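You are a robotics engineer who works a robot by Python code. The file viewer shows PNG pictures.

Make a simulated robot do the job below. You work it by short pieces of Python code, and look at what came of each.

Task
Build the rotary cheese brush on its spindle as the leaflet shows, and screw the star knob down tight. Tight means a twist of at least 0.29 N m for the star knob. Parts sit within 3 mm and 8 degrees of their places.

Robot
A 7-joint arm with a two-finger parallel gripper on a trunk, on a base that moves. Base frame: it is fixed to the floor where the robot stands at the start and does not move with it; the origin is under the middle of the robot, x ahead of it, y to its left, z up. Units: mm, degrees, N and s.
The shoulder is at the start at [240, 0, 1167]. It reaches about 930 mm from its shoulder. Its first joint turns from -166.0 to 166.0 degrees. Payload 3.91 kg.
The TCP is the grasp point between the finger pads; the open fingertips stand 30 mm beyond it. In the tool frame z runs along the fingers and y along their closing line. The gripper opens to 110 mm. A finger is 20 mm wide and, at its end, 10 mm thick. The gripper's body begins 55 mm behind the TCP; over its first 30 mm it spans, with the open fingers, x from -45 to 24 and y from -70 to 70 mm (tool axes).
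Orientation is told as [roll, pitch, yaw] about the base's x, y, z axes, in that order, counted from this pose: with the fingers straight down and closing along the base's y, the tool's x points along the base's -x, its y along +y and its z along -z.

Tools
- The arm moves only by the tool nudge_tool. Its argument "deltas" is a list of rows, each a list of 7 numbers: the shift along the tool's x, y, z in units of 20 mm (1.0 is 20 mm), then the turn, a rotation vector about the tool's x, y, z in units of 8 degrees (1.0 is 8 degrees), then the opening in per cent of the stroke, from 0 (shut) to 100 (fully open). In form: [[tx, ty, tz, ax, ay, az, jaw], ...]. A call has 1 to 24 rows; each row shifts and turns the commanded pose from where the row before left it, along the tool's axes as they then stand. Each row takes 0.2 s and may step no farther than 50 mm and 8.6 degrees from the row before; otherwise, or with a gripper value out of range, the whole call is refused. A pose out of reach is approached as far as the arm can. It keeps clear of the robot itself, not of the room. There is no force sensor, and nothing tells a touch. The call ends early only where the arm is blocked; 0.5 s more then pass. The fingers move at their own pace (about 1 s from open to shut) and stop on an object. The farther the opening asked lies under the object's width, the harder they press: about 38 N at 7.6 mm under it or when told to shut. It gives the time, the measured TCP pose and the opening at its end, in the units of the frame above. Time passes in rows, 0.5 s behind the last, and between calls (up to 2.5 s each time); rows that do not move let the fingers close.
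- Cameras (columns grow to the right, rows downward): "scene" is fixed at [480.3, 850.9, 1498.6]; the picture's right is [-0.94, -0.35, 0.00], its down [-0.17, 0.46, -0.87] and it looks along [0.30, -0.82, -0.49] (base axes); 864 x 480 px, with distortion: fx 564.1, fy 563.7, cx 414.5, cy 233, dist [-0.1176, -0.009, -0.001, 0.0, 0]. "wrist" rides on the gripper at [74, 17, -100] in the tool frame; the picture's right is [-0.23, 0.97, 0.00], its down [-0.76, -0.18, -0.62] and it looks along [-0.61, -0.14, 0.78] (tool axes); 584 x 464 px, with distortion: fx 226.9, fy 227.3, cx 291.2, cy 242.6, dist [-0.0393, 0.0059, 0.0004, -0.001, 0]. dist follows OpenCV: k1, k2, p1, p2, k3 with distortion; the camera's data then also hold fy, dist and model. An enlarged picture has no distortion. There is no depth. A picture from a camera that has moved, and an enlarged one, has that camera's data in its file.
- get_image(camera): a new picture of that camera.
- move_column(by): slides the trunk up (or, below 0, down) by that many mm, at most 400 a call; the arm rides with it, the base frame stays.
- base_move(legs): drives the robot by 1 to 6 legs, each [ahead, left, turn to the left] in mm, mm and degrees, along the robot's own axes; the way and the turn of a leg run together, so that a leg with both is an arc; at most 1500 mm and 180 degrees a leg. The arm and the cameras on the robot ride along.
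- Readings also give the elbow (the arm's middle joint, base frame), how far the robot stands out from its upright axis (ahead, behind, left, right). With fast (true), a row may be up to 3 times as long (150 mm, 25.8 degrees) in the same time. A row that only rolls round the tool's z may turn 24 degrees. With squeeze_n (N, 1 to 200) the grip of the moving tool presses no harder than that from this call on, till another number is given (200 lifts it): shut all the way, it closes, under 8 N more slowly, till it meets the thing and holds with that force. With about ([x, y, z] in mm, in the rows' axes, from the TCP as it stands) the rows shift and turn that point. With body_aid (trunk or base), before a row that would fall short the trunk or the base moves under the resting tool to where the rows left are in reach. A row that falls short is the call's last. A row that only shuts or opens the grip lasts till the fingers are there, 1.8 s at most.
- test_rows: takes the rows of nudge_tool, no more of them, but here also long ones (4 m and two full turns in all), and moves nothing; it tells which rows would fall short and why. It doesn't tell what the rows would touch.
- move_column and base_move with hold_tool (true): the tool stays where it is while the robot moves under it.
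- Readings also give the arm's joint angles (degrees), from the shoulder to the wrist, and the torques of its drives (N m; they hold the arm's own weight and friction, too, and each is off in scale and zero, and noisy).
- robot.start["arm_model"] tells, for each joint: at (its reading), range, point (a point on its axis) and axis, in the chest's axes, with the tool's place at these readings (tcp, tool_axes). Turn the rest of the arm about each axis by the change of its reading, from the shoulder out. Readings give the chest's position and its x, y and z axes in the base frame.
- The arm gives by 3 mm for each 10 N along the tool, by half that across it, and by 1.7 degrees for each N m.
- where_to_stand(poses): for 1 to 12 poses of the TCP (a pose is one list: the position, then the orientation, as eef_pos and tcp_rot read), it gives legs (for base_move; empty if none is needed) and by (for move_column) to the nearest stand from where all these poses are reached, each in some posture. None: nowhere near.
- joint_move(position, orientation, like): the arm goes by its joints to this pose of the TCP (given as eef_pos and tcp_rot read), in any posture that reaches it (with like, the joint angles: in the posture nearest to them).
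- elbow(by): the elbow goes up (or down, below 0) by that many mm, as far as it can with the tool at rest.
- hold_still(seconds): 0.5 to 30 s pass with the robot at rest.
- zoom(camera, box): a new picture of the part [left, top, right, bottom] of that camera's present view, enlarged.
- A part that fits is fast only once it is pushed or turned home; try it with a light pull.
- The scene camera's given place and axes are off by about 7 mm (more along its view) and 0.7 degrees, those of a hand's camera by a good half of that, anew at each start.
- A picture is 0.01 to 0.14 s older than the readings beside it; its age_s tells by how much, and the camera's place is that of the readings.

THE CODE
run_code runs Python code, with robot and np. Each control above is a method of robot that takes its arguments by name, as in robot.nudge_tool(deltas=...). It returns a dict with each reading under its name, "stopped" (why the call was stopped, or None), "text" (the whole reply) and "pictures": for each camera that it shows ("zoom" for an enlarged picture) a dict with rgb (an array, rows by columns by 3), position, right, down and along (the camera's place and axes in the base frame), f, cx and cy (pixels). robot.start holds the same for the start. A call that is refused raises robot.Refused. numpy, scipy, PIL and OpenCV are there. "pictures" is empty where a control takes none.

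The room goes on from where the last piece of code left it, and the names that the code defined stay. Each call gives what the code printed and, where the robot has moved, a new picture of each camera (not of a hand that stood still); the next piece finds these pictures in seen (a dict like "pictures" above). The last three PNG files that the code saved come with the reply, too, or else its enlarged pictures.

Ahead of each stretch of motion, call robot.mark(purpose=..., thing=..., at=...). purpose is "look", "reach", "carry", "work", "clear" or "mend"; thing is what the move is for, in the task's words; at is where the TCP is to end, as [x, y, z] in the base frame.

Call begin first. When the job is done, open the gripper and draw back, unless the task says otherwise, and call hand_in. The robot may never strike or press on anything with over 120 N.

Request:
begin()

```text
The code runs in /workdir/runs/start0.
time_s: 0.0
eef_pos: [544.4, 284.0, 1211.4]
tcp_rot: [0.0, -0.1, 0.0]
opening: 110.1
joint angles: [11.1, 101.4, -59.9, 106.9, -68.6, 114.4, -76.4]
joint torques: [-0.86, 13.41, 6.84, -1.37, 0.11, 0.03, -0.04]
elbow: [590.8, -39.4, 1255.8]
trunk travel left (down, up): [-682.0, 0.0]
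robot x, y, heading: [1.3, -0.4, -0.2]
stands out: [655.0, 340.0, 354.0, 340.0]
chest position: [140.1, -1.1, 1168.6]
chest axes: [[1.0, 0.0, 0.0], [0.0, 1.0, 0.0], [0.0, 0.0, 1.0]]
at 0 s; pictures: scene, wrist
```

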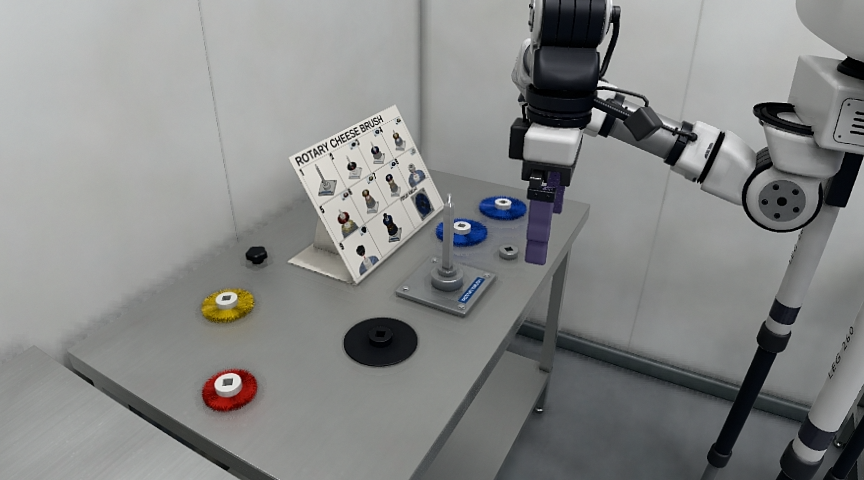

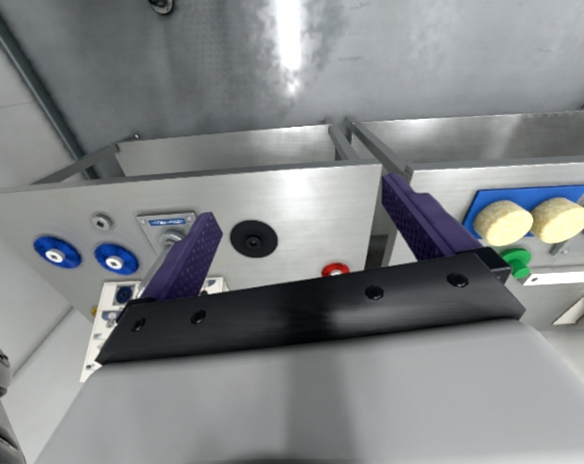

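```python
from PIL import Image
import cv2
print(robot.start.keys())
print(robot.start['arm_model'])
for k,v in robot.start['pictures'].items():
    print(k,{a:b for a,b in v.items() if a!='rgb'})
def save(p,name):
    Image.fromarray(np.asarray(p['rgb']).astype(np.uint8)).save(name)
z=robot.zoom(camera='scene',box=[275,95,455,295])
print(z['text'])
save(z['pictures']['zoom'],'leaf.png')
print({a:b for a,b in z['pictures']['zoom'].items() if a!='rgb'}, z['pictures']['zoom']['rgb'].shape)
```

```text
dict_keys(['stopped', 'text', 'time_s', 'eef_pos', 'tcp_rot', 'opening', 'joint angles', 'joint torques', 'elbow', 'trunk travel left (down, up)', 'robot x, y, heading', 'stands out', 'chest position', 'chest axes', 'pictures', 'arm_model'])
{'at': [11.07, 101.36, -59.87, 106.93, -68.63, 114.42, -76.39], 'range': [[-164.0, 164.0], [-66.0, 124.0], [-147.0, 147.0], [2.0, 147.0], [-164.0, 164.0], [-115.0, 115.0], [-172.0, 172.0]], 'point': [[100.0, 0.0, 100.0], [100.0, 0.0, 0.0], [203.9, -20.3, 21.3], [448.8, -37.2, 88.3], [457.3, 67.3, 147.6], [405.0, 284.0, 248.8], [405.0, 284.0, 178.8]], 'axis': [[0.0, 0.0, -1.0], [-0.1921, -0.9814, 0.0], [0.9622, -0.1883, 0.1969], [-0.2636, -0.4598, 0.848], [-0.214, 0.885, 0.4134], [-0.972, -0.2351, 0.0001], [-0.0001, 0.0, -1.0]], 'slides': [False, False, False, False, False, False, False], 'tcp': [404.9, 284.0, 43.8], 'tool_axes': [[-1.0, 0.0002, 0.0001], [0.0002, 1.0, 0.0], [-0.0001, 0.0, -1.0]]}
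scene {'position': array([ 480.3,  850.9, 1498.6]), 'right': array([-0.9371, -0.3491,  0.    ]), 'down': array([-0.1704,  0.4574, -0.8728]), 'along': array([ 0.3047, -0.8179, -0.4881]), 'f': 564.1, 'cx': 414.5, 'cy': 233.0, 'fy': 563.7, 'dist': array([-0.1176, -0.009 , -0.001 ,  0.    ,  0.    ]), 'model': 'radial', 'age_s': 0.101}
wrist {'position': array([ 472.2,  300.7, 1311.6]), 'right': array([ 2.286e-01,  9.735e-01, -3.000e-04]), 'down': array([ 0.7617, -0.1786,  0.6227]), 'along': array([ 0.6062, -0.1426, -0.7824]), 'f': 226.9, 'cx': 291.2, 'cy': 242.6, 'fy': 227.3, 'dist': array([-0.0393,  0.0059,  0.0004, -0.001 ,  0.    ]), 'model': 'radial', 'age_s': 0.041}
2.37 times; it has an f, cx and cy of its own
{'position': array([ 480.3,  850.9, 1498.6]), 'right': array([-0.9371, -0.3491,  0.    ]), 'down': array([-0.1704,  0.4574, -0.8728]), 'along': array([ 0.3047, -0.8179, -0.4881]), 'f': 1335.8, 'cx': 551.2, 'cy': 331.4, 'age_s': 0.101} (480, 864, 3)
at 0 s; pictures: leaf.png
```

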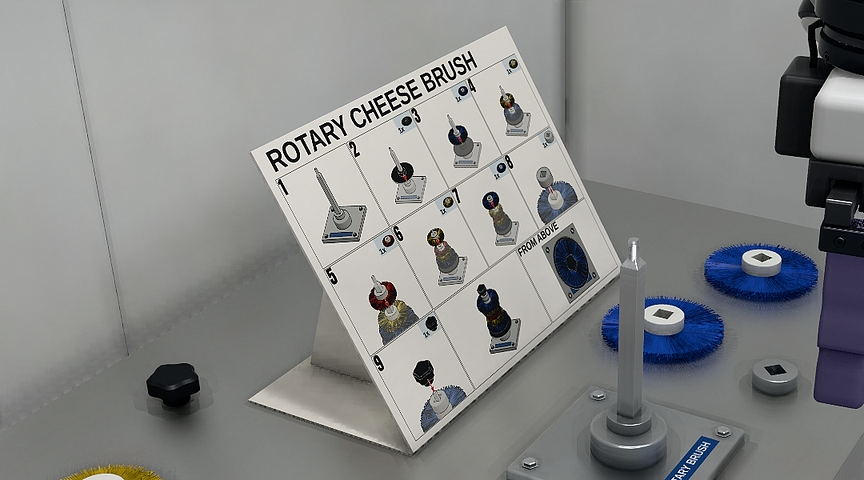

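```python
def zm(cam,box,name=None):
    z=robot.zoom(camera=cam,box=list(box))
    p=z['pictures']['zoom']
    if name: save(p,name)
    return p
a=zm('scene',[295,135,385,215],'l1.png')
b=zm('scene',[355,105,445,185],'l2.png')
c=zm('scene',[320,185,410,265],'l3.png')
```

```text
at 0 s; pictures: l1.png, l2.png, l3.png
```

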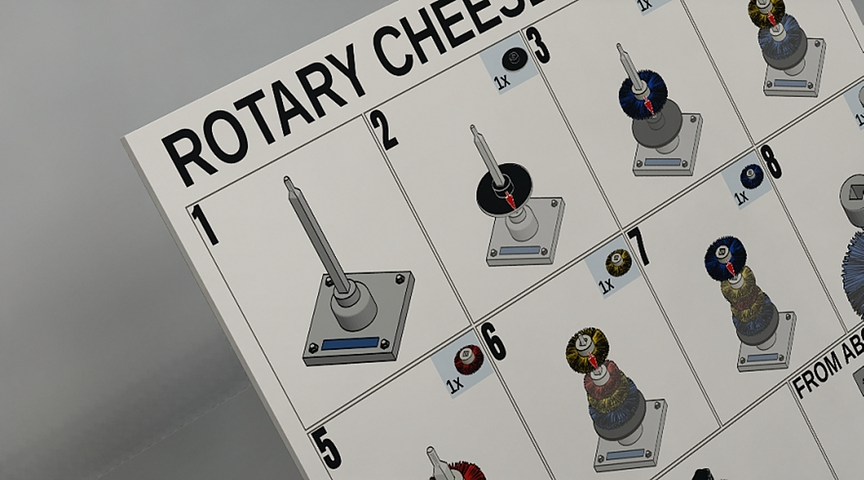

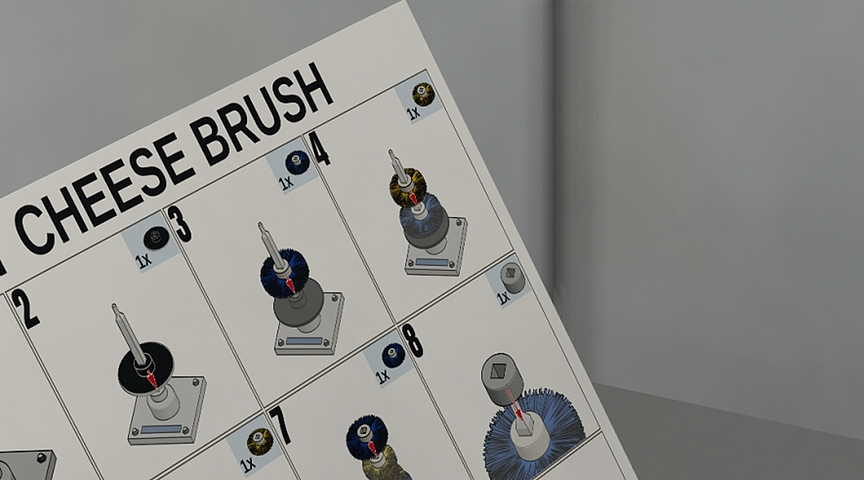

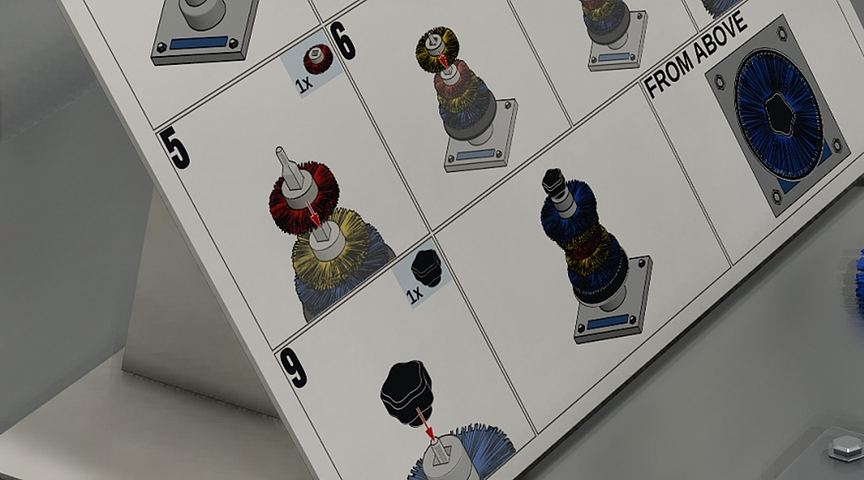

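```python
a=zm('wrist',[20,190,200,390],'w1.png')
b=zm('wrist',[120,180,380,320],'w2.png')
c=zm('scene',[400,180,540,320],'s1.png')
```

```text
at 0 s; pictures: w1.png, w2.png, s1.png
```

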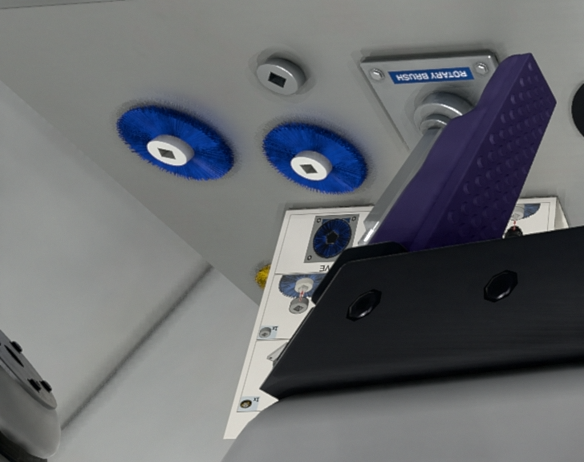

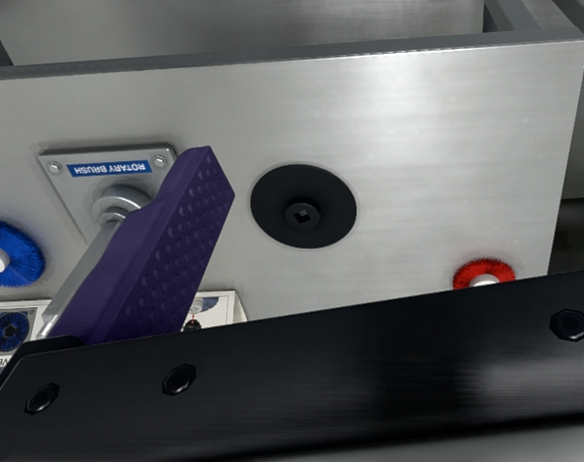

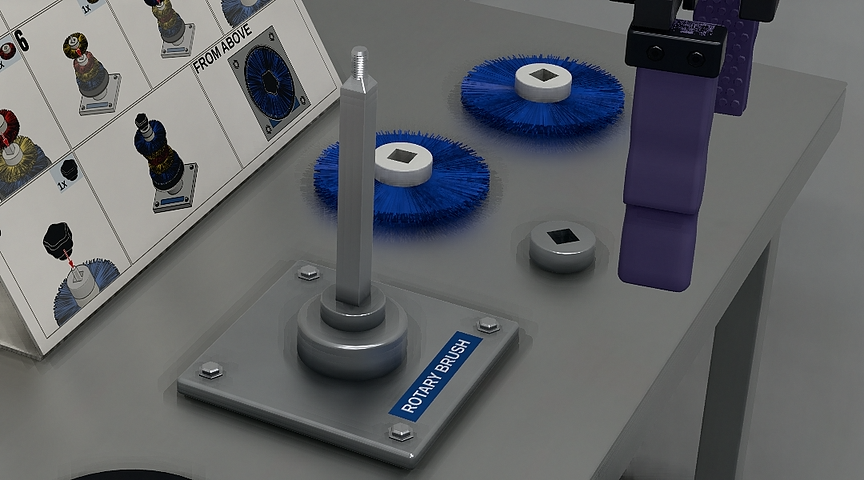

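```python
Z={}
Z['black']=zm('scene',[335,305,425,375],'z1.png')
Z['red']=zm('scene',[190,360,270,420],'z2.png')
Z['yel']=zm('scene',[190,275,270,335],'z3.png')
for k in Z: print(k,Z[k]['f'],Z[k]['cx'],Z[k]['cy'])
```

```text
black 3787.8 666.3 -484.7
red 4161.4 1831.1 -952.1
yel 4346.0 1879.5 -327.2
at 0 s; pictures: z1.png, z2.png, z3.png
```

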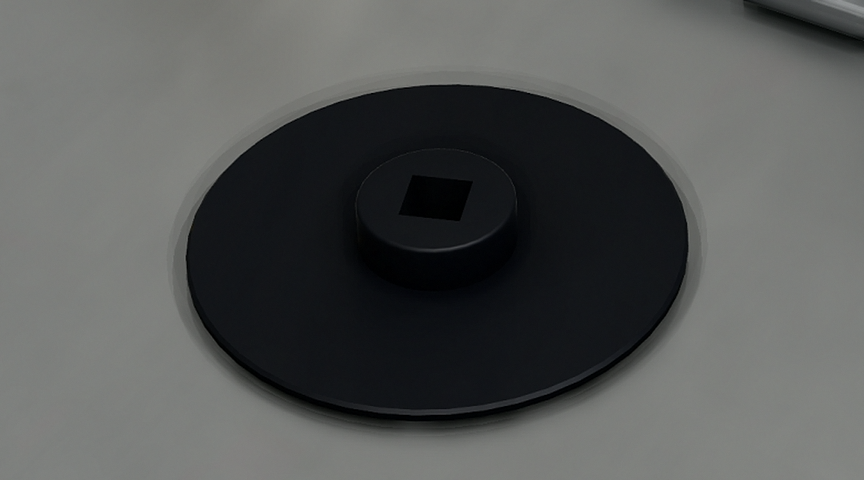

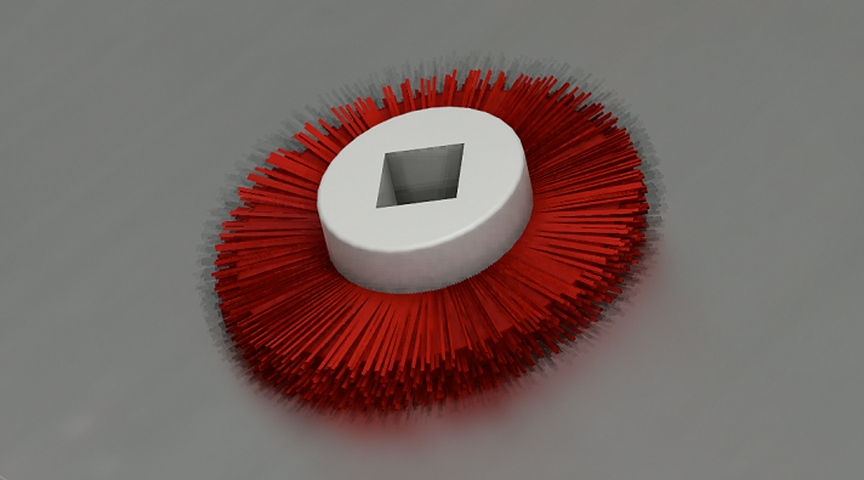

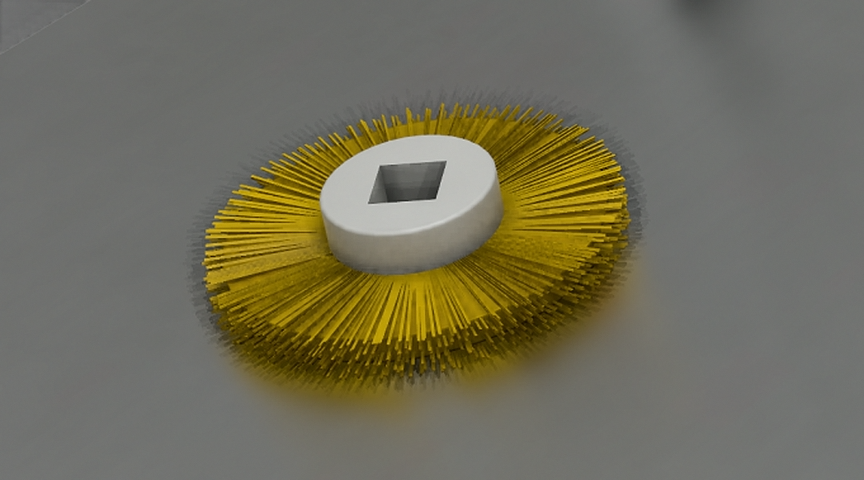

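```python
Z['knob']=zm('scene',[220,230,300,280],'z1.png')
Z['top']=zm('scene',[420,180,520,250],'z2.png')
Z['foot']=zm('scene',[390,245,520,325],'z3.png')
for k in Z: print(k,Z[k]['f'],Z[k]['cx'],Z[k]['cy'])
```

```text
black 3787.8 666.3 -484.7
red 4161.4 1831.1 -952.1
yel 4346.0 1879.5 -327.2
knob 5324.9 1907.3 27.9
top 3846.2 51.5 363.4
foot 3352.5 188.9 -71.7
at 0 s; pictures: z1.png, z2.png, z3.png
```

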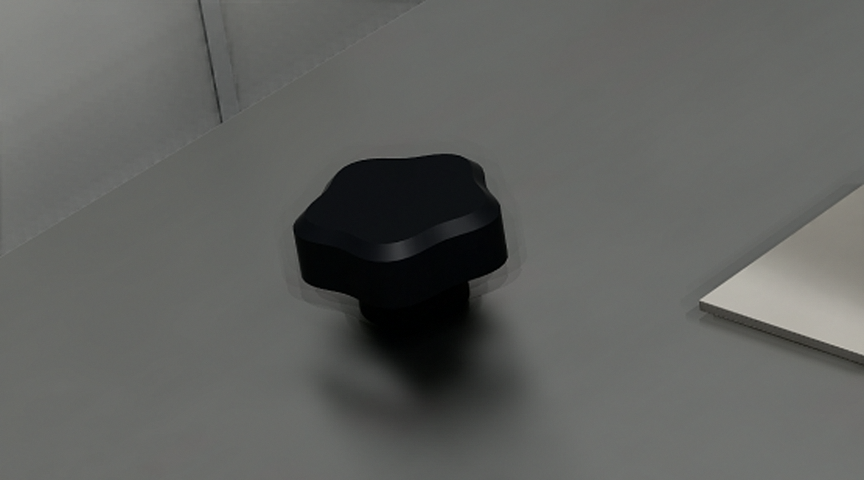

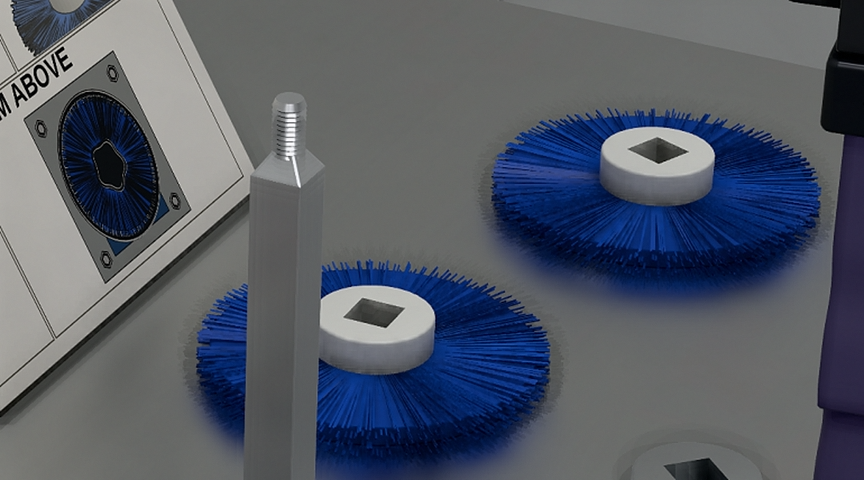

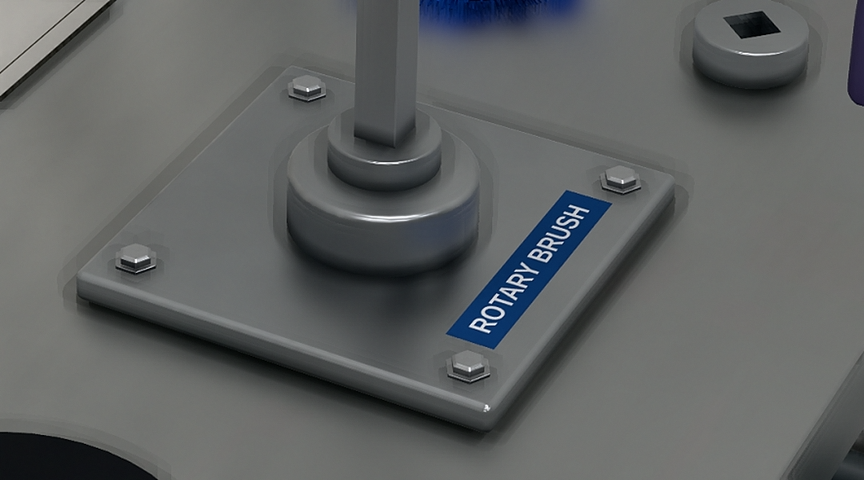

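```python
W={}
W['blue']=zm('wrist',[30,205,145,285],'z1.png')
W['foot']=zm('wrist',[125,195,215,265],'z2.png')
W['black']=zm('wrist',[215,205,295,270],'z3.png')
for k in W: print(k,{a:b for a,b in W[k].items() if a!='rgb'})
```

```text
blue {'position': array([ 472.2,  300.7, 1311.6]), 'right': array([ 2.286e-01,  9.735e-01, -3.000e-04]), 'down': array([ 0.7617, -0.1786,  0.6227]), 'along': array([ 0.6062, -0.1426, -0.7824]), 'f': 1065.9, 'cx': 1280.2, 'cy': 219.9, 'age_s': 0.041}
foot {'position': array([ 472.2,  300.7, 1311.6]), 'right': array([ 2.286e-01,  9.735e-01, -3.000e-04]), 'down': array([ 0.7617, -0.1786,  0.6227]), 'along': array([ 0.6062, -0.1426, -0.7824]), 'f': 1424.9, 'cx': 1064.4, 'cy': 312.0, 'age_s': 0.041}
black {'position': array([ 472.2,  300.7, 1311.6]), 'right': array([ 2.286e-01,  9.735e-01, -3.000e-04]), 'down': array([ 0.7617, -0.1786,  0.6227]), 'along': array([ 0.6062, -0.1426, -0.7824]), 'f': 1608.2, 'cx': 549.6, 'cy': 267.5, 'age_s': 0.041}
at 0 s; pictures: z1.png, z2.png, z3.png
```

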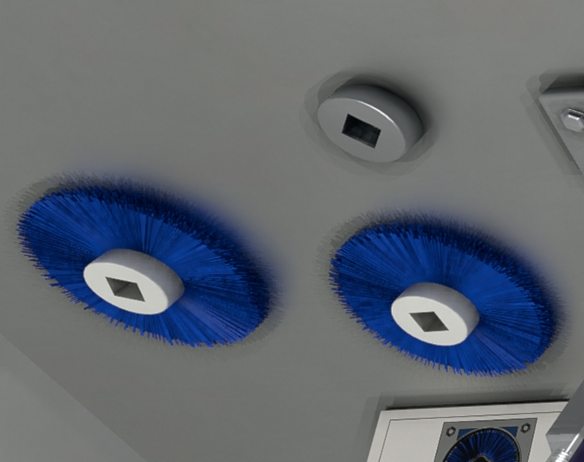

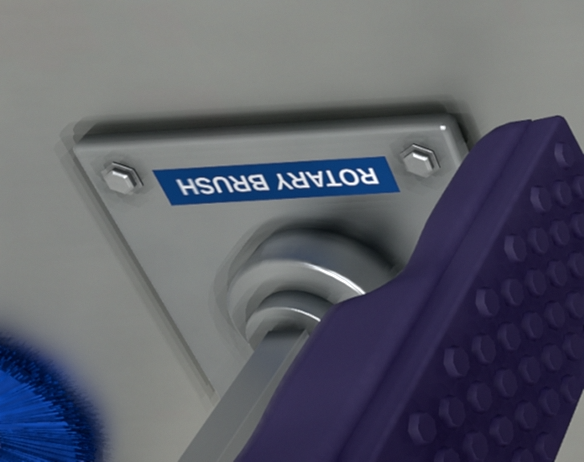

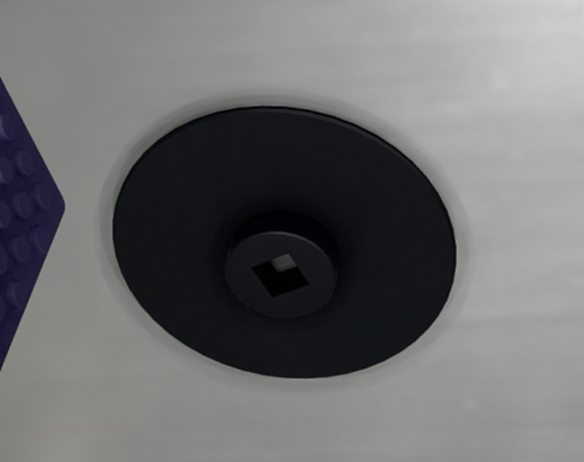

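```python
def ray(p,u,v):
    if 'dist' in p and p.get('dist') is not None:
        K=np.array([[p['f'],0,p['cx']],[0,p.get('fy',p['f']),p['cy']],[0,0,1]])
        xy=cv2.undistortPoints(np.array([[[u,v]]],float),K,np.array(p['dist'],float)).ravel()
        x,y=xy
    else:
        x=(u-p['cx'])/p['f']; y=(v-p['cy'])/p['f']
    d=x*np.array(p['right'])+y*np.array(p['down'])+np.array(p['along'])
    return np.array(p['position'],float), d/np.linalg.norm(d)
def tri(*rays):
    A=np.zeros((3,3));b=np.zeros(3)
    for o,d in rays:
        M=np.eye(3)-np.outer(d,d);A+=M;b+=M@o
    X=np.linalg.solve(A,b)
    return X,[np.linalg.norm((np.eye(3)-np.outer(d,d))@(X-o)) for o,d in rays]
def onz(p,u,v,z):
    o,d=ray(p,u,v);return o+d*(z-o[2])/d[2]
def proj(p,X):
    X=np.atleast_2d(X)-np.array(p['position'])
    c=np.stack([X@p['right'],X@p['down'],X@p['along']],1)
    if 'dist' in p:
        K=np.array([[p['f'],0,p['cx']],[0,p.get('fy',p['f']),p['cy']],[0,0,1]])
        return cv2.projectPoints(c,np.zeros(3),np.zeros(3),K,np.array(p['dist'],float))[0].reshape(-1,2)
    return np.stack([p['f']*c[:,0]/c[:,2]+p['cx'],p['f']*c[:,1]/c[:,2]+p['cy']],1)
np.set_printoptions(precision=1,suppress=True,linewidth=150)
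pairs={'blueB':(('top',658,150),('blue',125.5,289)),
'blueA':(('top',374,312.5),('blue',428.5,321.5)),
'collar':(('foot',752,24.5),('blue',361,131)),
'black':(('black',436,198),('black',280,275)),
'bolt1':(('foot',621,173),('foot',119,180)),
'bolt2':(('foot',468,360),('foot',419,163)),
'lab1':(('foot',611,203),('foot',153,170)),
'lab2':(('foot',566,190.5),('foot',171,205)),
'lab3':(('foot',494,349),('foot',385,156)),
'lab4':(('foot',446,334),('foot',399,191)),
}
for k,(a,b) in pairs.items():
    print(k,tri(ray(Z[a[0]],*a[1:]),ray(W[b[0]],*b[1:])))
```

```text
blueB (array([ 710.8, -401.9,  883. ]), [np.float64(2.780390590246618), np.float64(2.780390590246468)])
blueA (array([ 783.1, -284.7,  862.3]), [np.float64(2.2175796485173076), np.float64(2.2175796485173462)])
collar (array([ 657.1, -218.2,  863.6]), [np.float64(0.6345391892699659), np.float64(0.6345391892699508)])
black (array([823. , 112.3, 831.8]), [np.float64(0.7561732236696215), np.float64(0.7561732236696451)])
bolt1 (array([ 681.6, -121. ,  852.4]), [np.float64(0.4954312306319205), np.float64(0.49543123063224775)])
bolt2 (array([705.2, -11.5, 842.2]), [np.float64(1.153282179063391), np.float64(1.1532821790633732)])
lab1 (array([ 682.4, -109.8,  847.1]), [np.float64(1.0241706544778706), np.float64(1.0241706544777074)])
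lab2 (array([ 699.6, -114.9,  845. ]), [np.float64(0.860554774694728), np.float64(0.8605547746947295)])
lab3 (array([700.3, -24.5, 839.3]), [np.float64(1.5585260293650873), np.float64(1.5585260293650678)])
lab4 (array([717.7, -29. , 837.6]), [np.float64(1.1457197411627122), np.float64(1.1457197411628692)])
at 0 s; pictures: none, as the robot has not moved
```

```python
Z['grip']=zm('scene',[470,60,700,275],'z1.png')
Z['tips']=zm('scene',[500,165,600,270],'z2.png')
W['fing']=zm('wrist',[340,150,520,290],'z3.png')
for z in (860,):
  print('red',onz(Z['red'],421,176,z),'yel',onz(Z['yel'],407,182,z),'knob',onz(Z['knob'],398,198,z))
  print('blueA',onz(Z['top'],374,312.5,z),'blueB',onz(Z['top'],658,150,z))
S0=robot.start['pictures']['scene'];W0=robot.start['pictures']['wrist']
for uv in [(67,350),(589,204),(415,478),(300,200)]: print(uv,onz(S0,*uv,830))
print(onz(W0,93,312,850))
```

```text
red [987.9 343.7 860. ] yel [1131.7  152.1  860. ] knob [1179.4  -20.8  860. ]
blueA [ 786.3 -292.5  860. ] blueB [ 722.  -453.9  860. ]
(67, 350) [1344.6  371.4  830. ]
(589, 204) [ 510.8 -585.1  830. ]
(415, 478) [654.  382.7 830. ]
(300, 200) [1254.7 -333.2  830. ]
[ 975.8 -543.8  850. ]
at 0 s; pictures: z1.png, z2.png, z3.png
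```

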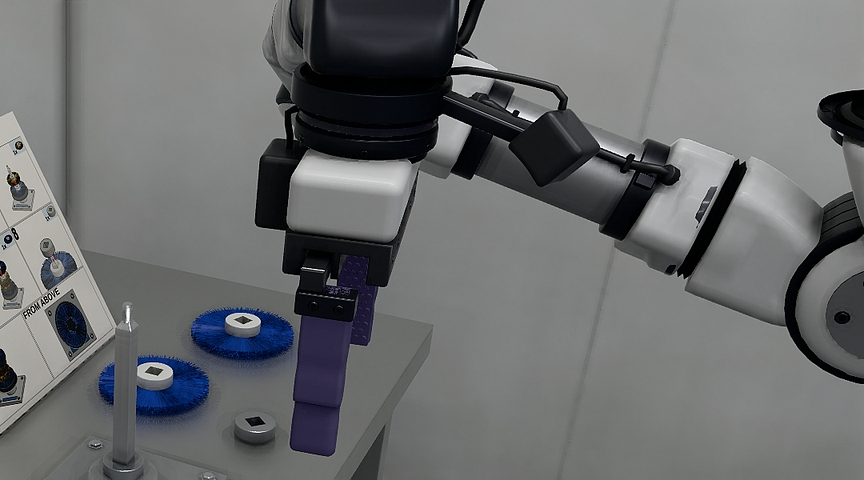

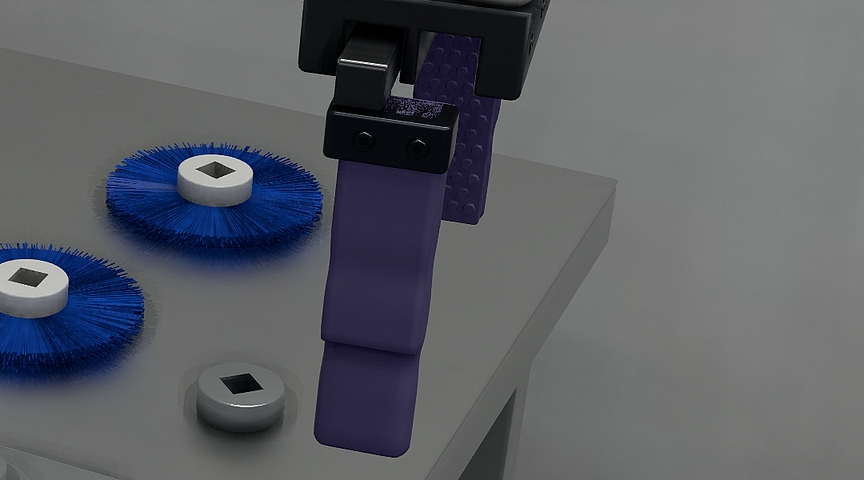

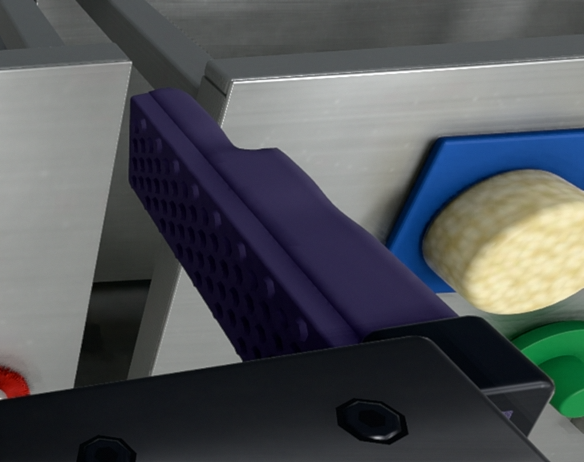

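```python
from scipy.spatial.transform import Rotation as Rot
R0=np.diag([-1.,1,-1])
def Rtool(rpy): return Rot.from_euler('xyz',rpy,degrees=True).as_matrix()@R0
def box_edges(x,y,z):
    c=[(a,b,d) for a in x for b in y for d in z]
    E=[]
    for i in range(8):
        for j in range(i+1,8):
            if sum(c[i][k]!=c[j][k] for k in range(3))==1:E.append((c[i],c[j]))
    return E
def overlay(p,segs,name,col=(0,255,0),gain=1.0):
    im=np.clip(np.array(p['rgb']).astype(float)*gain,0,255).astype(np.uint8).copy()
    for a,b in segs:
        uv=proj(p,np.array([a,b],float))
        if np.abs(uv).max()<1e4: cv2.line(im,tuple((uv[0]*16).astype(int)),tuple((uv[1]*16).astype(int)),col,1,cv2.LINE_AA,4)
    Image.fromarray(im).save(name)
T0=np.array(robot.start['eef_pos']);RT0=Rtool(robot.start['tcp_rot'])
E=box_edges((-10,10),(55,65),(-30,30))+box_edges((-10,10),(-55,-65),(-30,30))+box_edges((-45,24),(-70,70),(-55,-85))
segs=[(T0+RT0@np.array(a),T0+RT0@np.array(b)) for a,b in E]
overlay(Z['grip'],segs,'z1.png',gain=1.6);overlay(Z['tips'],segs,'z2.png',gain=1.6);overlay(W0,segs,'z3.png')
```

```text
at 0 s; pictures: z1.png, z2.png, z3.png
```

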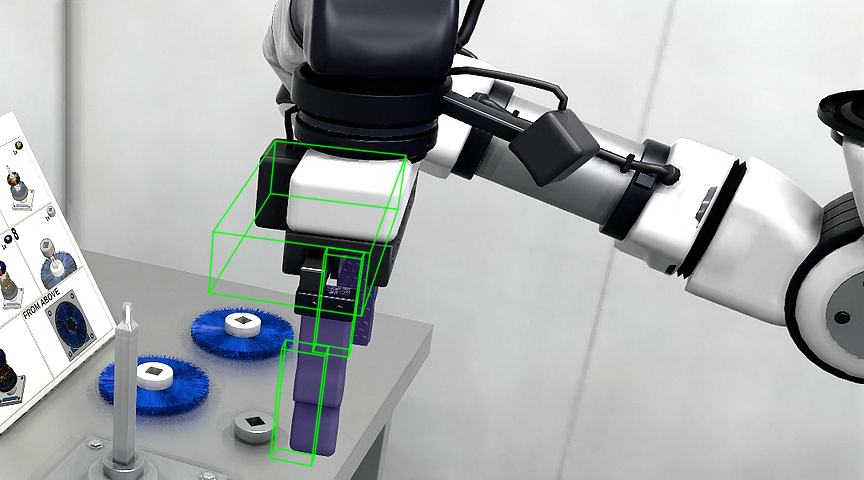

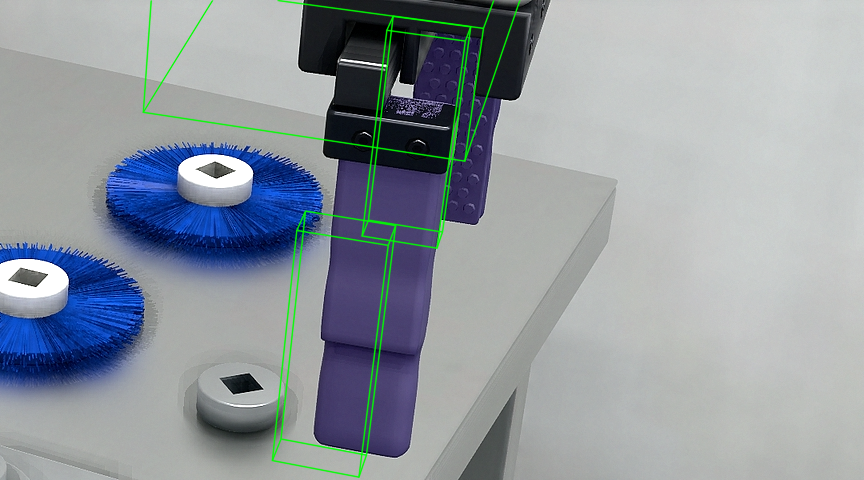

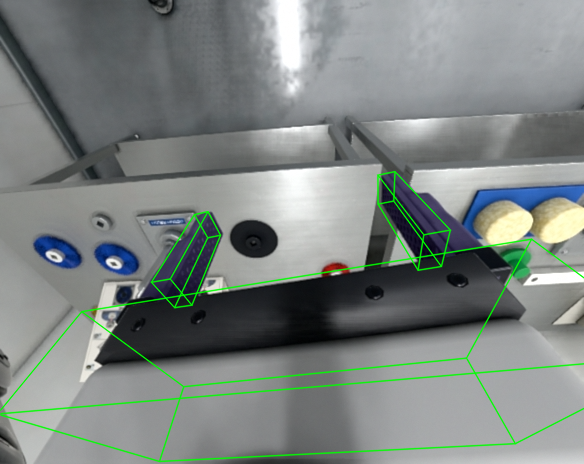

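```python
from scipy.ndimage import map_coordinates, gaussian_filter
def gray(p): return np.asarray(p['rgb']).astype(float).mean(2)
def refine_poly(p,pts,w=4,ch=None,sig=0.8,trim=0.15):
    g=gray(p) if ch is None else ch
    g=gaussian_filter(g,sig)
    pts=np.array(pts,float);n=len(pts)
    for it in range(2):
        L=[]
        for i in range(n):
            a,b=pts[i],pts[(i+1)%n];t=(b-a)/np.linalg.norm(b-a);nn=np.array([-t[1],t[0]])
            ss=np.linspace(trim,1-trim,25);off=np.arange(-w,w+.01,0.25)
            P=a[None,None]+ss[:,None,None]*(b-a)[None,None]+off[None,:,None]*nn[None,None]
            v=map_coordinates(g,[P[...,1],P[...,0]],order=3,mode='nearest')
            d=np.gradient(v,axis=1);m=d.mean(0);sg=np.sign(m[np.argmax(abs(m))]);d=d*sg
            k=d.argmax(1);o=[]
            for r,kk in enumerate(k):
                lo,hi=max(0,kk-4),min(len(off),kk+5);ww=np.clip(d[r,lo:hi],0,None)**2
                o.append((off[lo:hi]*ww).sum()/(ww.sum()+1e-9))
            o=np.array(o);ok=np.ones(len(o),bool)
            for _ in range(3):
                c=np.polyfit(ss[ok],o[ok],1);r=abs(o-np.polyval(c,ss));ok=r<max(0.4,2*np.median(r))
            L.append((a+nn*c[1],b+nn*(c[0]+c[1])))
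        new=[]
        for i in range(n):
            (a,b),(c,d)=L[i-1],L[i]
            s=np.linalg.solve(np.array([b-a,c-d]).T,c-a);new.append(a+s[0]*(b-a))
        pts=np.array(new)
    return pts
def sheet(items,name,sz=280,half=50,gain=1.0,cols=3):
    tiles=[]
    for it in items:
        p,pts=it[0],np.atleast_2d(np.array(it[1],float));g=it[2] if len(it)>2 else gain
        c=(pts.min(0)+pts.max(0))/2;h=max(half,(pts.max(0)-pts.min(0)).max()*0.65);s=sz/(2*h)
        M=np.array([[s,0,sz/2-s*c[0]],[0,s,sz/2-s*c[1]]])
        t=cv2.warpAffine(np.clip(np.asarray(p['rgb']).astype(float)*g,0,255).astype(np.uint8),M,(sz,sz),flags=cv2.INTER_CUBIC)
        for i,q in enumerate(pts):
            q=M@np.r_[q,1];cv2.circle(t,tuple((q*16).astype(int)),32,(255,0,0) if i==0 else (0,255,0),1,cv2.LINE_AA,4)
        tiles.append(t)
    while len(tiles)%cols:tiles.append(np.zeros_like(tiles[0]))
    Image.fromarray(np.vstack([np.hstack(tiles[i:i+cols]) for i in range(0,len(tiles),cols)])).save(name)
C={}
C['s_black']=(Z['black'],refine_poly(Z['black'],[(412,175),(472,181),(461,221),(399,214)]))
C['s_red']=(Z['red'],refine_poly(Z['red'],[(385,153),(464,143),(457,198),(376,208)]))
C['s_yel']=(Z['yel'],refine_poly(Z['yel'],[(379,166),(447,161),(436,198),(368,204)]))
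C['s_blueA']=(Z['top'],refine_poly(Z['top'],[(362,298),(405,307),(387,328),(344,318)]))
C['s_blueB']=(Z['top'],refine_poly(Z['top'],[(657,137),(688,151),(659,165),(628,150)]))
C['s_collar']=(Z['foot'],refine_poly(Z['foot'],[(723,16),(762,11),(781,32),(741,39)]))
C['s_label']=(Z['foot'],refine_poly(Z['foot'],[(566,190.5),(611,203),(494,349),(446,334)],ch=np.asarray(Z['foot']['rgb'])[...,0].astype(float),w=3))
C['w_label']=(W['foot'],refine_poly(W['foot'],[(171,205),(153,170),(385,156),(399,191)],ch=np.asarray(W['foot']['rgb'])[...,0].astype(float),w=3))
C['w_black']=(W['black'],refine_poly(W['black'],[(251,266),(288,253),(309,285),(272,298)],w=3))
C['w_blueA']=(W['blue'],refine_poly(W['blue'],[(409,313),(434,312),(448,330),(423,331)],w=3))
C['w_blueB']=(W['blue'],refine_poly(W['blue'],[(106,278),(133,282),(145,301),(117,297)],w=3))
C['w_collar']=(W['blue'],refine_poly(W['blue'],[(347,114),(381,129),(375,148),(342,133)],w=3))
sheet([(v[0],v[1],4 if 'black' in k else 1) for k,v in C.items()],'z1.png',cols=4,half=35)
for k,v in C.items():print(k,v[1].tolist() and np.round(v[1],1).tolist())
```

```text
s_black [[412.0, 174.5], [472.6, 180.8], [459.3, 220.8], [398.0, 214.2]]
s_red [[384.7, 152.7], [463.9, 142.5], [455.9, 197.4], [375.4, 207.9]]
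s_yel [[379.6, 165.0], [446.5, 160.4], [435.2, 198.7], [367.3, 203.6]]
s_blueA [[361.8, 297.3], [404.8, 307.7], [385.7, 327.6], [342.5, 317.1]]
s_blueB [[657.0, 136.6], [688.6, 151.4], [658.3, 163.4], [626.6, 148.5]]
s_collar [[722.2, 17.0], [761.9, 10.4], [780.9, 31.7], [740.8, 38.5]]
s_label [[565.9, 189.5], [611.9, 203.1], [493.5, 349.0], [445.0, 333.6]]
w_label [[171.2, 204.9], [151.7, 169.9], [384.4, 155.9], [399.8, 191.6]]
w_black [[249.5, 265.7], [285.4, 255.9], [310.6, 283.4], [272.1, 297.1]]
w_blueA [[408.4, 312.7], [433.3, 311.2], [448.4, 329.9], [424.1, 331.4]]
w_blueB [[104.6, 276.2], [136.1, 282.7], [144.9, 301.3], [114.2, 295.1]]
w_collar [[347.2, 113.5], [380.7, 129.2], [374.0, 148.2], [341.3, 132.4]]
at 0 s; pictures: z1.png
```

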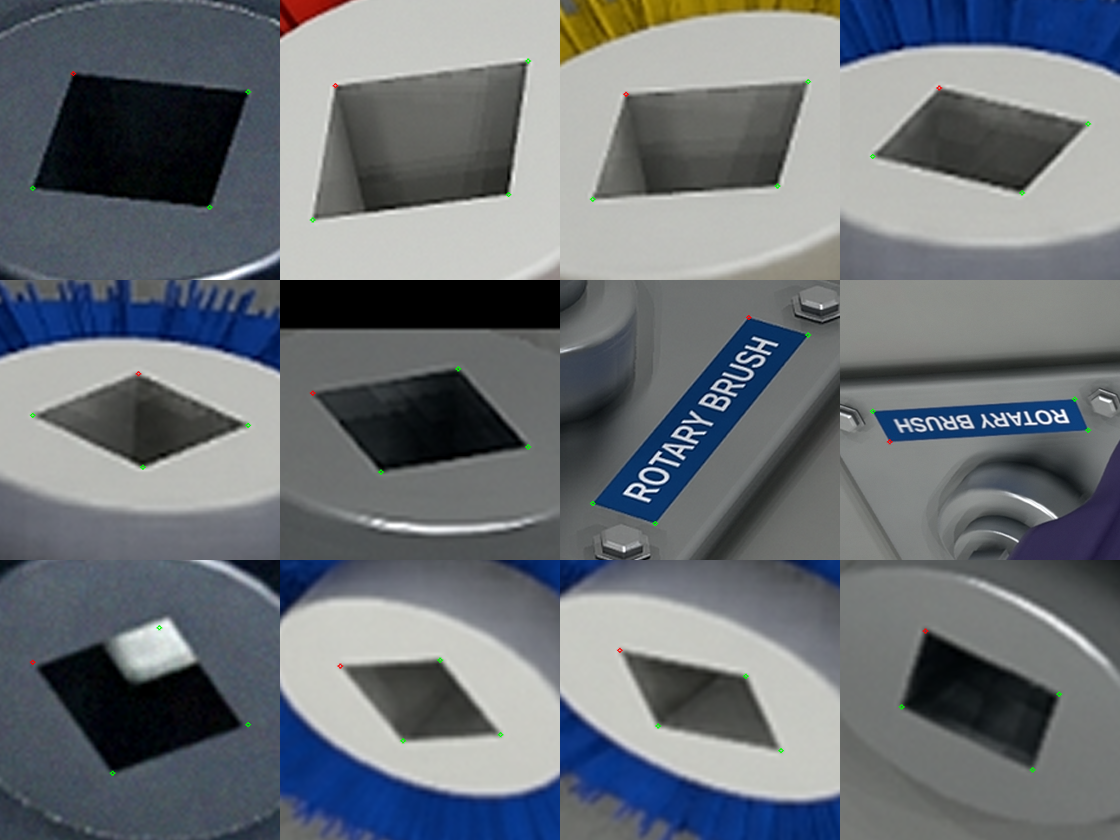

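```python
C['w_black']=(W['black'],np.array([(250.5,266.5),(288.5,253),(308.7,283.5),(272,296.5)]))
Z['stud']=zm('scene',[425,188,475,222],'z1.png')
Z['base']=zm('scene',[420,250,480,297],'z2.png')
Z['collar']=zm('scene',[485,235,535,270],'z3.png')
for k in ['stud','base','collar']:print(Z[k]['f'])
```

```text
7312.9
5725.1
7312.9
at 0 s; pictures: z1.png, z2.png, z3.png
```

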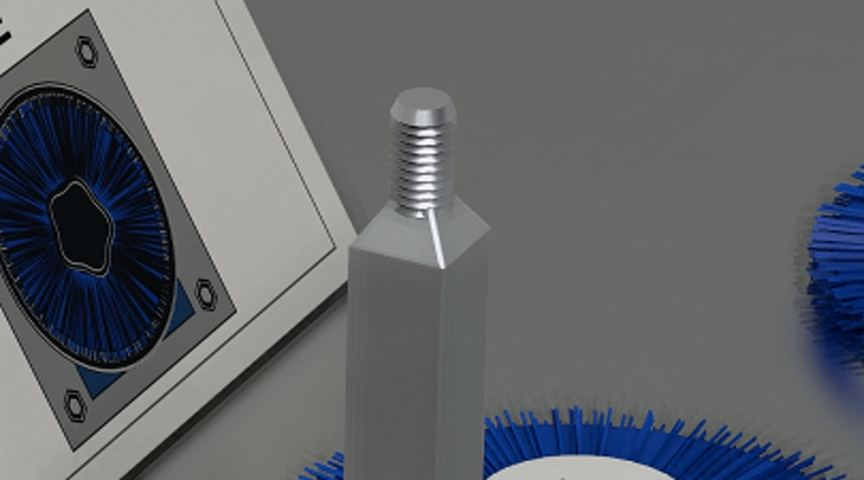

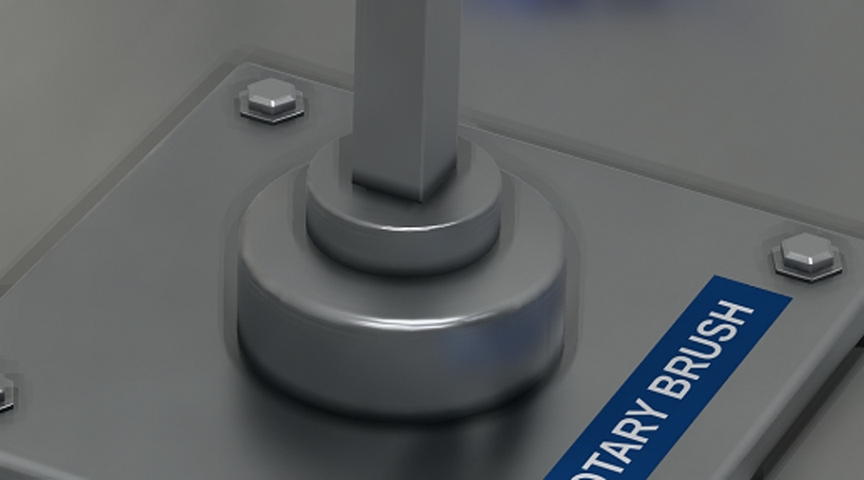

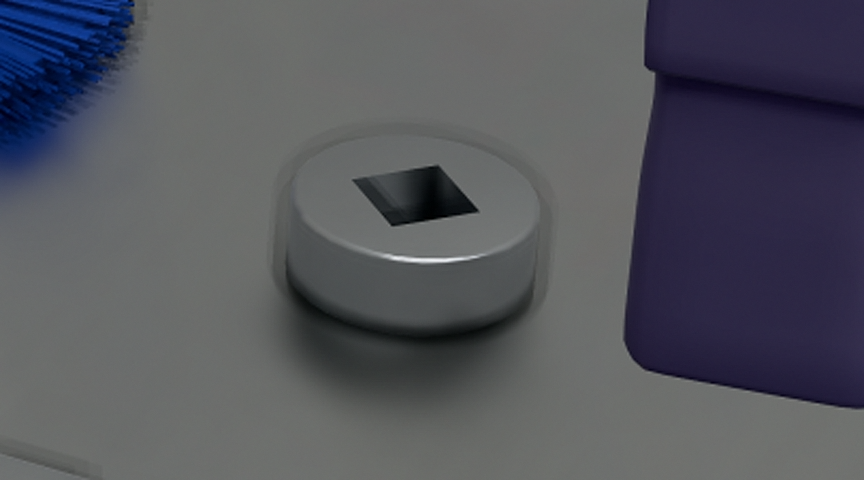

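```python
from scipy.optimize import least_squares
def Rz(a):
    a=np.radians(a);return np.array([[np.cos(a),-np.sin(a),0],[np.sin(a),np.cos(a),0],[0,0,1]])
def camR(p):
    M=np.array([p['right'],p['down'],p['along']],float).T
    U,_,Vt=np.linalg.svd(M);return U@Vt
def is_scene(p): return abs(p['position'][1]-850.9)<1 and abs(p['position'][2]-1498.6)<1
def corr(p,P,key=None):
    n='sc' if is_scene(p) else 'wc'
    R=camR(p);t=np.array(p['position'],float)
    if key is not None and (key+'_t') in P:
        t=t+P[key+'_t'];R=Rot.from_rotvec(np.radians(P[key+'_r'])).as_matrix()@R
    t=t+R@P[n+'_t'];R=R@Rot.from_rotvec(np.radians(P[n+'_r'])).as_matrix()
    q=dict(p);q['position']=t;q['right'],q['down'],q['along']=R.T
    return q
def sq(c,z,yaw,s):
    return np.array([[c[0],c[1],z]])+(np.array([[1,1,0],[-1,1,0],[-1,-1,0],[1,-1,0]])*s/2)@Rz(yaw).T
PR={} # name:(init,prior sigma)
def par(n,v,s): PR[n]=(np.atleast_1d(np.array(v,float)),np.ones(np.size(v))*s)
par('sc_t',[0,0,0],np.array([5,5,9]));par('sc_r',[0,0,0],0.6);par('wc_t',[0,0,0],3);par('wc_r',[0,0,0],0.35)
par('zr',860,50);par('zb',845,50);par('zc',845,50);par('hole',17,5)
for n,xy in dict(black=(815,125),red=(988,344),yel=(1132,152),blueA=(786,-292),blueB=(722,-454),collar=(665,-240)).items():
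    par(n,xy,100)
par('sp',(750,-80),100);par('pyaw',-12,30);par('syaw',-12,30);par('bolt',56,20);par('zbolt',845,50);par('zlab',838,50);par('lab',(-52,18,88),20)
par('zsh',870,50);par('zsq',1020,50);par('ztop',1045,50);par('shaft',16,5)
OBS=[] # (pic, fn, uv, sigma, key, label)
def zof(n,P): return P['zb'][0] if n=='black' else P['zc'][0] if n=='collar' else P['zr'][0]
P={k:v[0].copy() for k,v in PR.items()}
def add_hole(n,p,uv,sig,key=None):
    z=zof(n,P);X=np.array([onz(corr(p,P,key),u,v,z) for u,v in uv]);c=X.mean(0)
    ang=np.degrees(np.arctan2(*(X-c)[:,1::-1].T))
    if n+'_y' not in PR:
        y=np.degrees(np.angle(np.exp(4j*np.radians(ang-45)).mean()))/4
        par(n+'_y',y,30);P[n+'_y']=PR[n+'_y'][0].copy()
    idx=np.round((ang-45-P[n+'_y'][0])/90).astype(int)%4
    OBS.append((p,lambda P,n=n,idx=idx:sq(P[n],zof(n,P),P[n+'_y'][0],P['hole'][0])[idx],np.array(uv),sig,key,n))
for k,(p,uv) in C.items():
    n=k[2:]
    if n!='label': add_hole(n,p,uv,0.6)
def plate(P,pts): return np.array([[P['sp'][0],P['sp'][1],0]])+np.array(pts,float)@Rz(P['pyaw'][0]).T
def labf(P):
    c,w,h=P['lab'];z=P['zlab'][0]
    return plate(P,[(c+w/2,-h/2,z),(c-w/2,-h/2,z),(c-w/2,h/2,z),(c+w/2,h/2,z)])
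OBS.append((C['s_label'][0],labf,C['s_label'][1],0.6,None,'label'));OBS.append((C['w_label'][0],labf,C['w_label'][1],0.6,None,'label'))
def boltf(P,idx):
    b=P['bolt'][0];z=P['zbolt'][0]
    return plate(P,[(-b,-b,z),(-b,b,z),(b,b,z),(b,-b,z)])[idx]
OBS.append((Z['foot'],lambda P:boltf(P,[0,1,2,3]),np.array([(621,172.5),(468,359.5),(135.5,251.5),(307.5,82)]),1.0,None,'bolts'))
OBS.append((W['foot'],lambda P:boltf(P,[0,1]),np.array([(119,180),(419,163)]),1.5,None,'bolts'))
OBS.append((Z['base'],lambda P:sq(P['sp'],P['zsh'][0],P['syaw'][0],P['shaft'][0])[[0,1,2]],np.array([(352,183),(421,202),(457,167)]),1.5,None,'shaftfoot'))
OBS.append((Z['stud'],lambda P:sq(P['sp'],P['zsq'][0],P['syaw'][0],P['shaft'][0])[[0,1,2]],np.array([(348,248),(443,269),(491,228)]),2,None,'shafttop'))
OBS.append((Z['stud'],lambda P:np.array([[*P['sp'],P['ztop'][0]]]),np.array([(423.5,99)]),1.5,None,'studtop'))
# finger tips
OBS.append((Z['tips'],lambda P:np.array([T0+RT0@np.array([0,63.5,30])]),np.array([(360,451)]),4,None,'tipL'))
OBS.append((Z['tips'],lambda P:np.array([T0+RT0@np.array([10,-55,30])]),np.array([(484,225)]),5,None,'tipR'))
OBS.append((W['fing'],lambda P:np.array([T0+RT0@np.array([10.5,55,30]),T0+RT0@np.array([-10.5,55,30])]),np.array([(130,95),(128,180)]),6,None,'wtipL'))
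def solve(verbose=True,show=None):
    global P,COV
    names=list(PR);sizes=[len(PR[n][0]) for n in names];ix=np.cumsum([0]+sizes)
    def un(x): return {n:x[ix[i]:ix[i+1]] for i,n in enumerate(names)}
    def res(x):
        Q=un(x);r=[((Q[n]-PR[n][0])/PR[n][1]) for n in names]
        for p,fn,uv,s,key,l in OBS:
            if p is None: r.append(np.ravel(fn(Q))/s)
            else: r.append(((proj(corr(p,Q,key),fn(Q))-uv)/s).ravel())
        return np.concatenate(r)
    x0=np.concatenate([P.get(n,PR[n][0]) for n in names])
    s=least_squares(res,x0,x_scale='jac');P=un(s.x.copy());COV=np.linalg.inv(s.jac.T@s.jac);sd=un(np.sqrt(np.diag(COV)))
    if verbose:
        for n in names:
            if show is None or n in show: print(n,np.round(P[n],2).tolist(),'+-',np.round(sd[n],2).tolist())
        print('cost',s.cost,[(l,round(float(np.abs(proj(corr(p,P,key),fn(P))-uv).max()),1)) for p,fn,uv,sg,key,l in OBS if p is not None])
solve()
```

```text
sc_t [-3.03, 2.92, 17.86] +- [2.56, 1.51, 6.63]
sc_r [-0.12, -0.33, 0.2] +- [0.12, 0.22, 0.14]
wc_t [-2.56, 0.51, -1.56] +- [1.25, 1.1, 1.93]
wc_r [-0.14, -0.02, -0.25] +- [0.13, 0.2, 0.21]
zr [822.74] +- [4.72]
zb [817.19] +- [4.56]
zc [815.34] +- [4.56]
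hole [16.95] +- [0.2]
black [837.02, 102.18] +- [3.82, 3.02]
red [1022.1, 314.69] +- [5.73, 2.45]
yel [1172.1, 115.86] +- [7.62, 3.76]
blueA [812.35, -341.8] +- [4.75, 7.94]
blueB [745.85, -507.18] +- [4.79, 9.95]
collar [680.84, -282.68] +- [3.4, 7.06]
sp [775.79, -109.69] +- [3.58, 5.05]
pyaw [-9.01] +- [0.27]
syaw [-9.35] +- [0.96]
bolt [64.12] +- [0.73]
zbolt [815.62] +- [4.47]
zlab [811.94] +- [4.49]
lab [-57.94, 17.9, 99.81] +- [0.67, 0.26, 1.14]
zsh [849.63] +- [4.1]
zsq [994.53] +- [2.57]
ztop [1017.62] +- [2.35]
shaft [15.93] +- [0.28]
black_y [10.79] +- [0.45]
red_y [30.89] +- [0.44]
yel_y [27.19] +- [0.51]
blueA_y [-7.64] +- [0.6]
blueB_y [-31.01] +- [0.61]
collar_y [37.6] +- [0.58]
cost 14.794248659973796 [('black', 0.3), ('red', 0.1), ('yel', 0.2), ('blueA', 0.1), ('blueB', 0.1), ('collar', 0.1), ('black', 0.5), ('blueA', 0.4), ('blueB', 0.2), ('collar', 0.5), ('label', 0.2), ('label', 0.3), ('bolts', 0.8), ('bolts', 2.0), ('shaftfoot', 1.3), ('shafttop', 1.4), ('studtop', 0.0), ('tipL', 1.4), ('tipR', 3.6), ('wtipL', 4.4)]
at 0 s; pictures: none, as the robot has not moved
```

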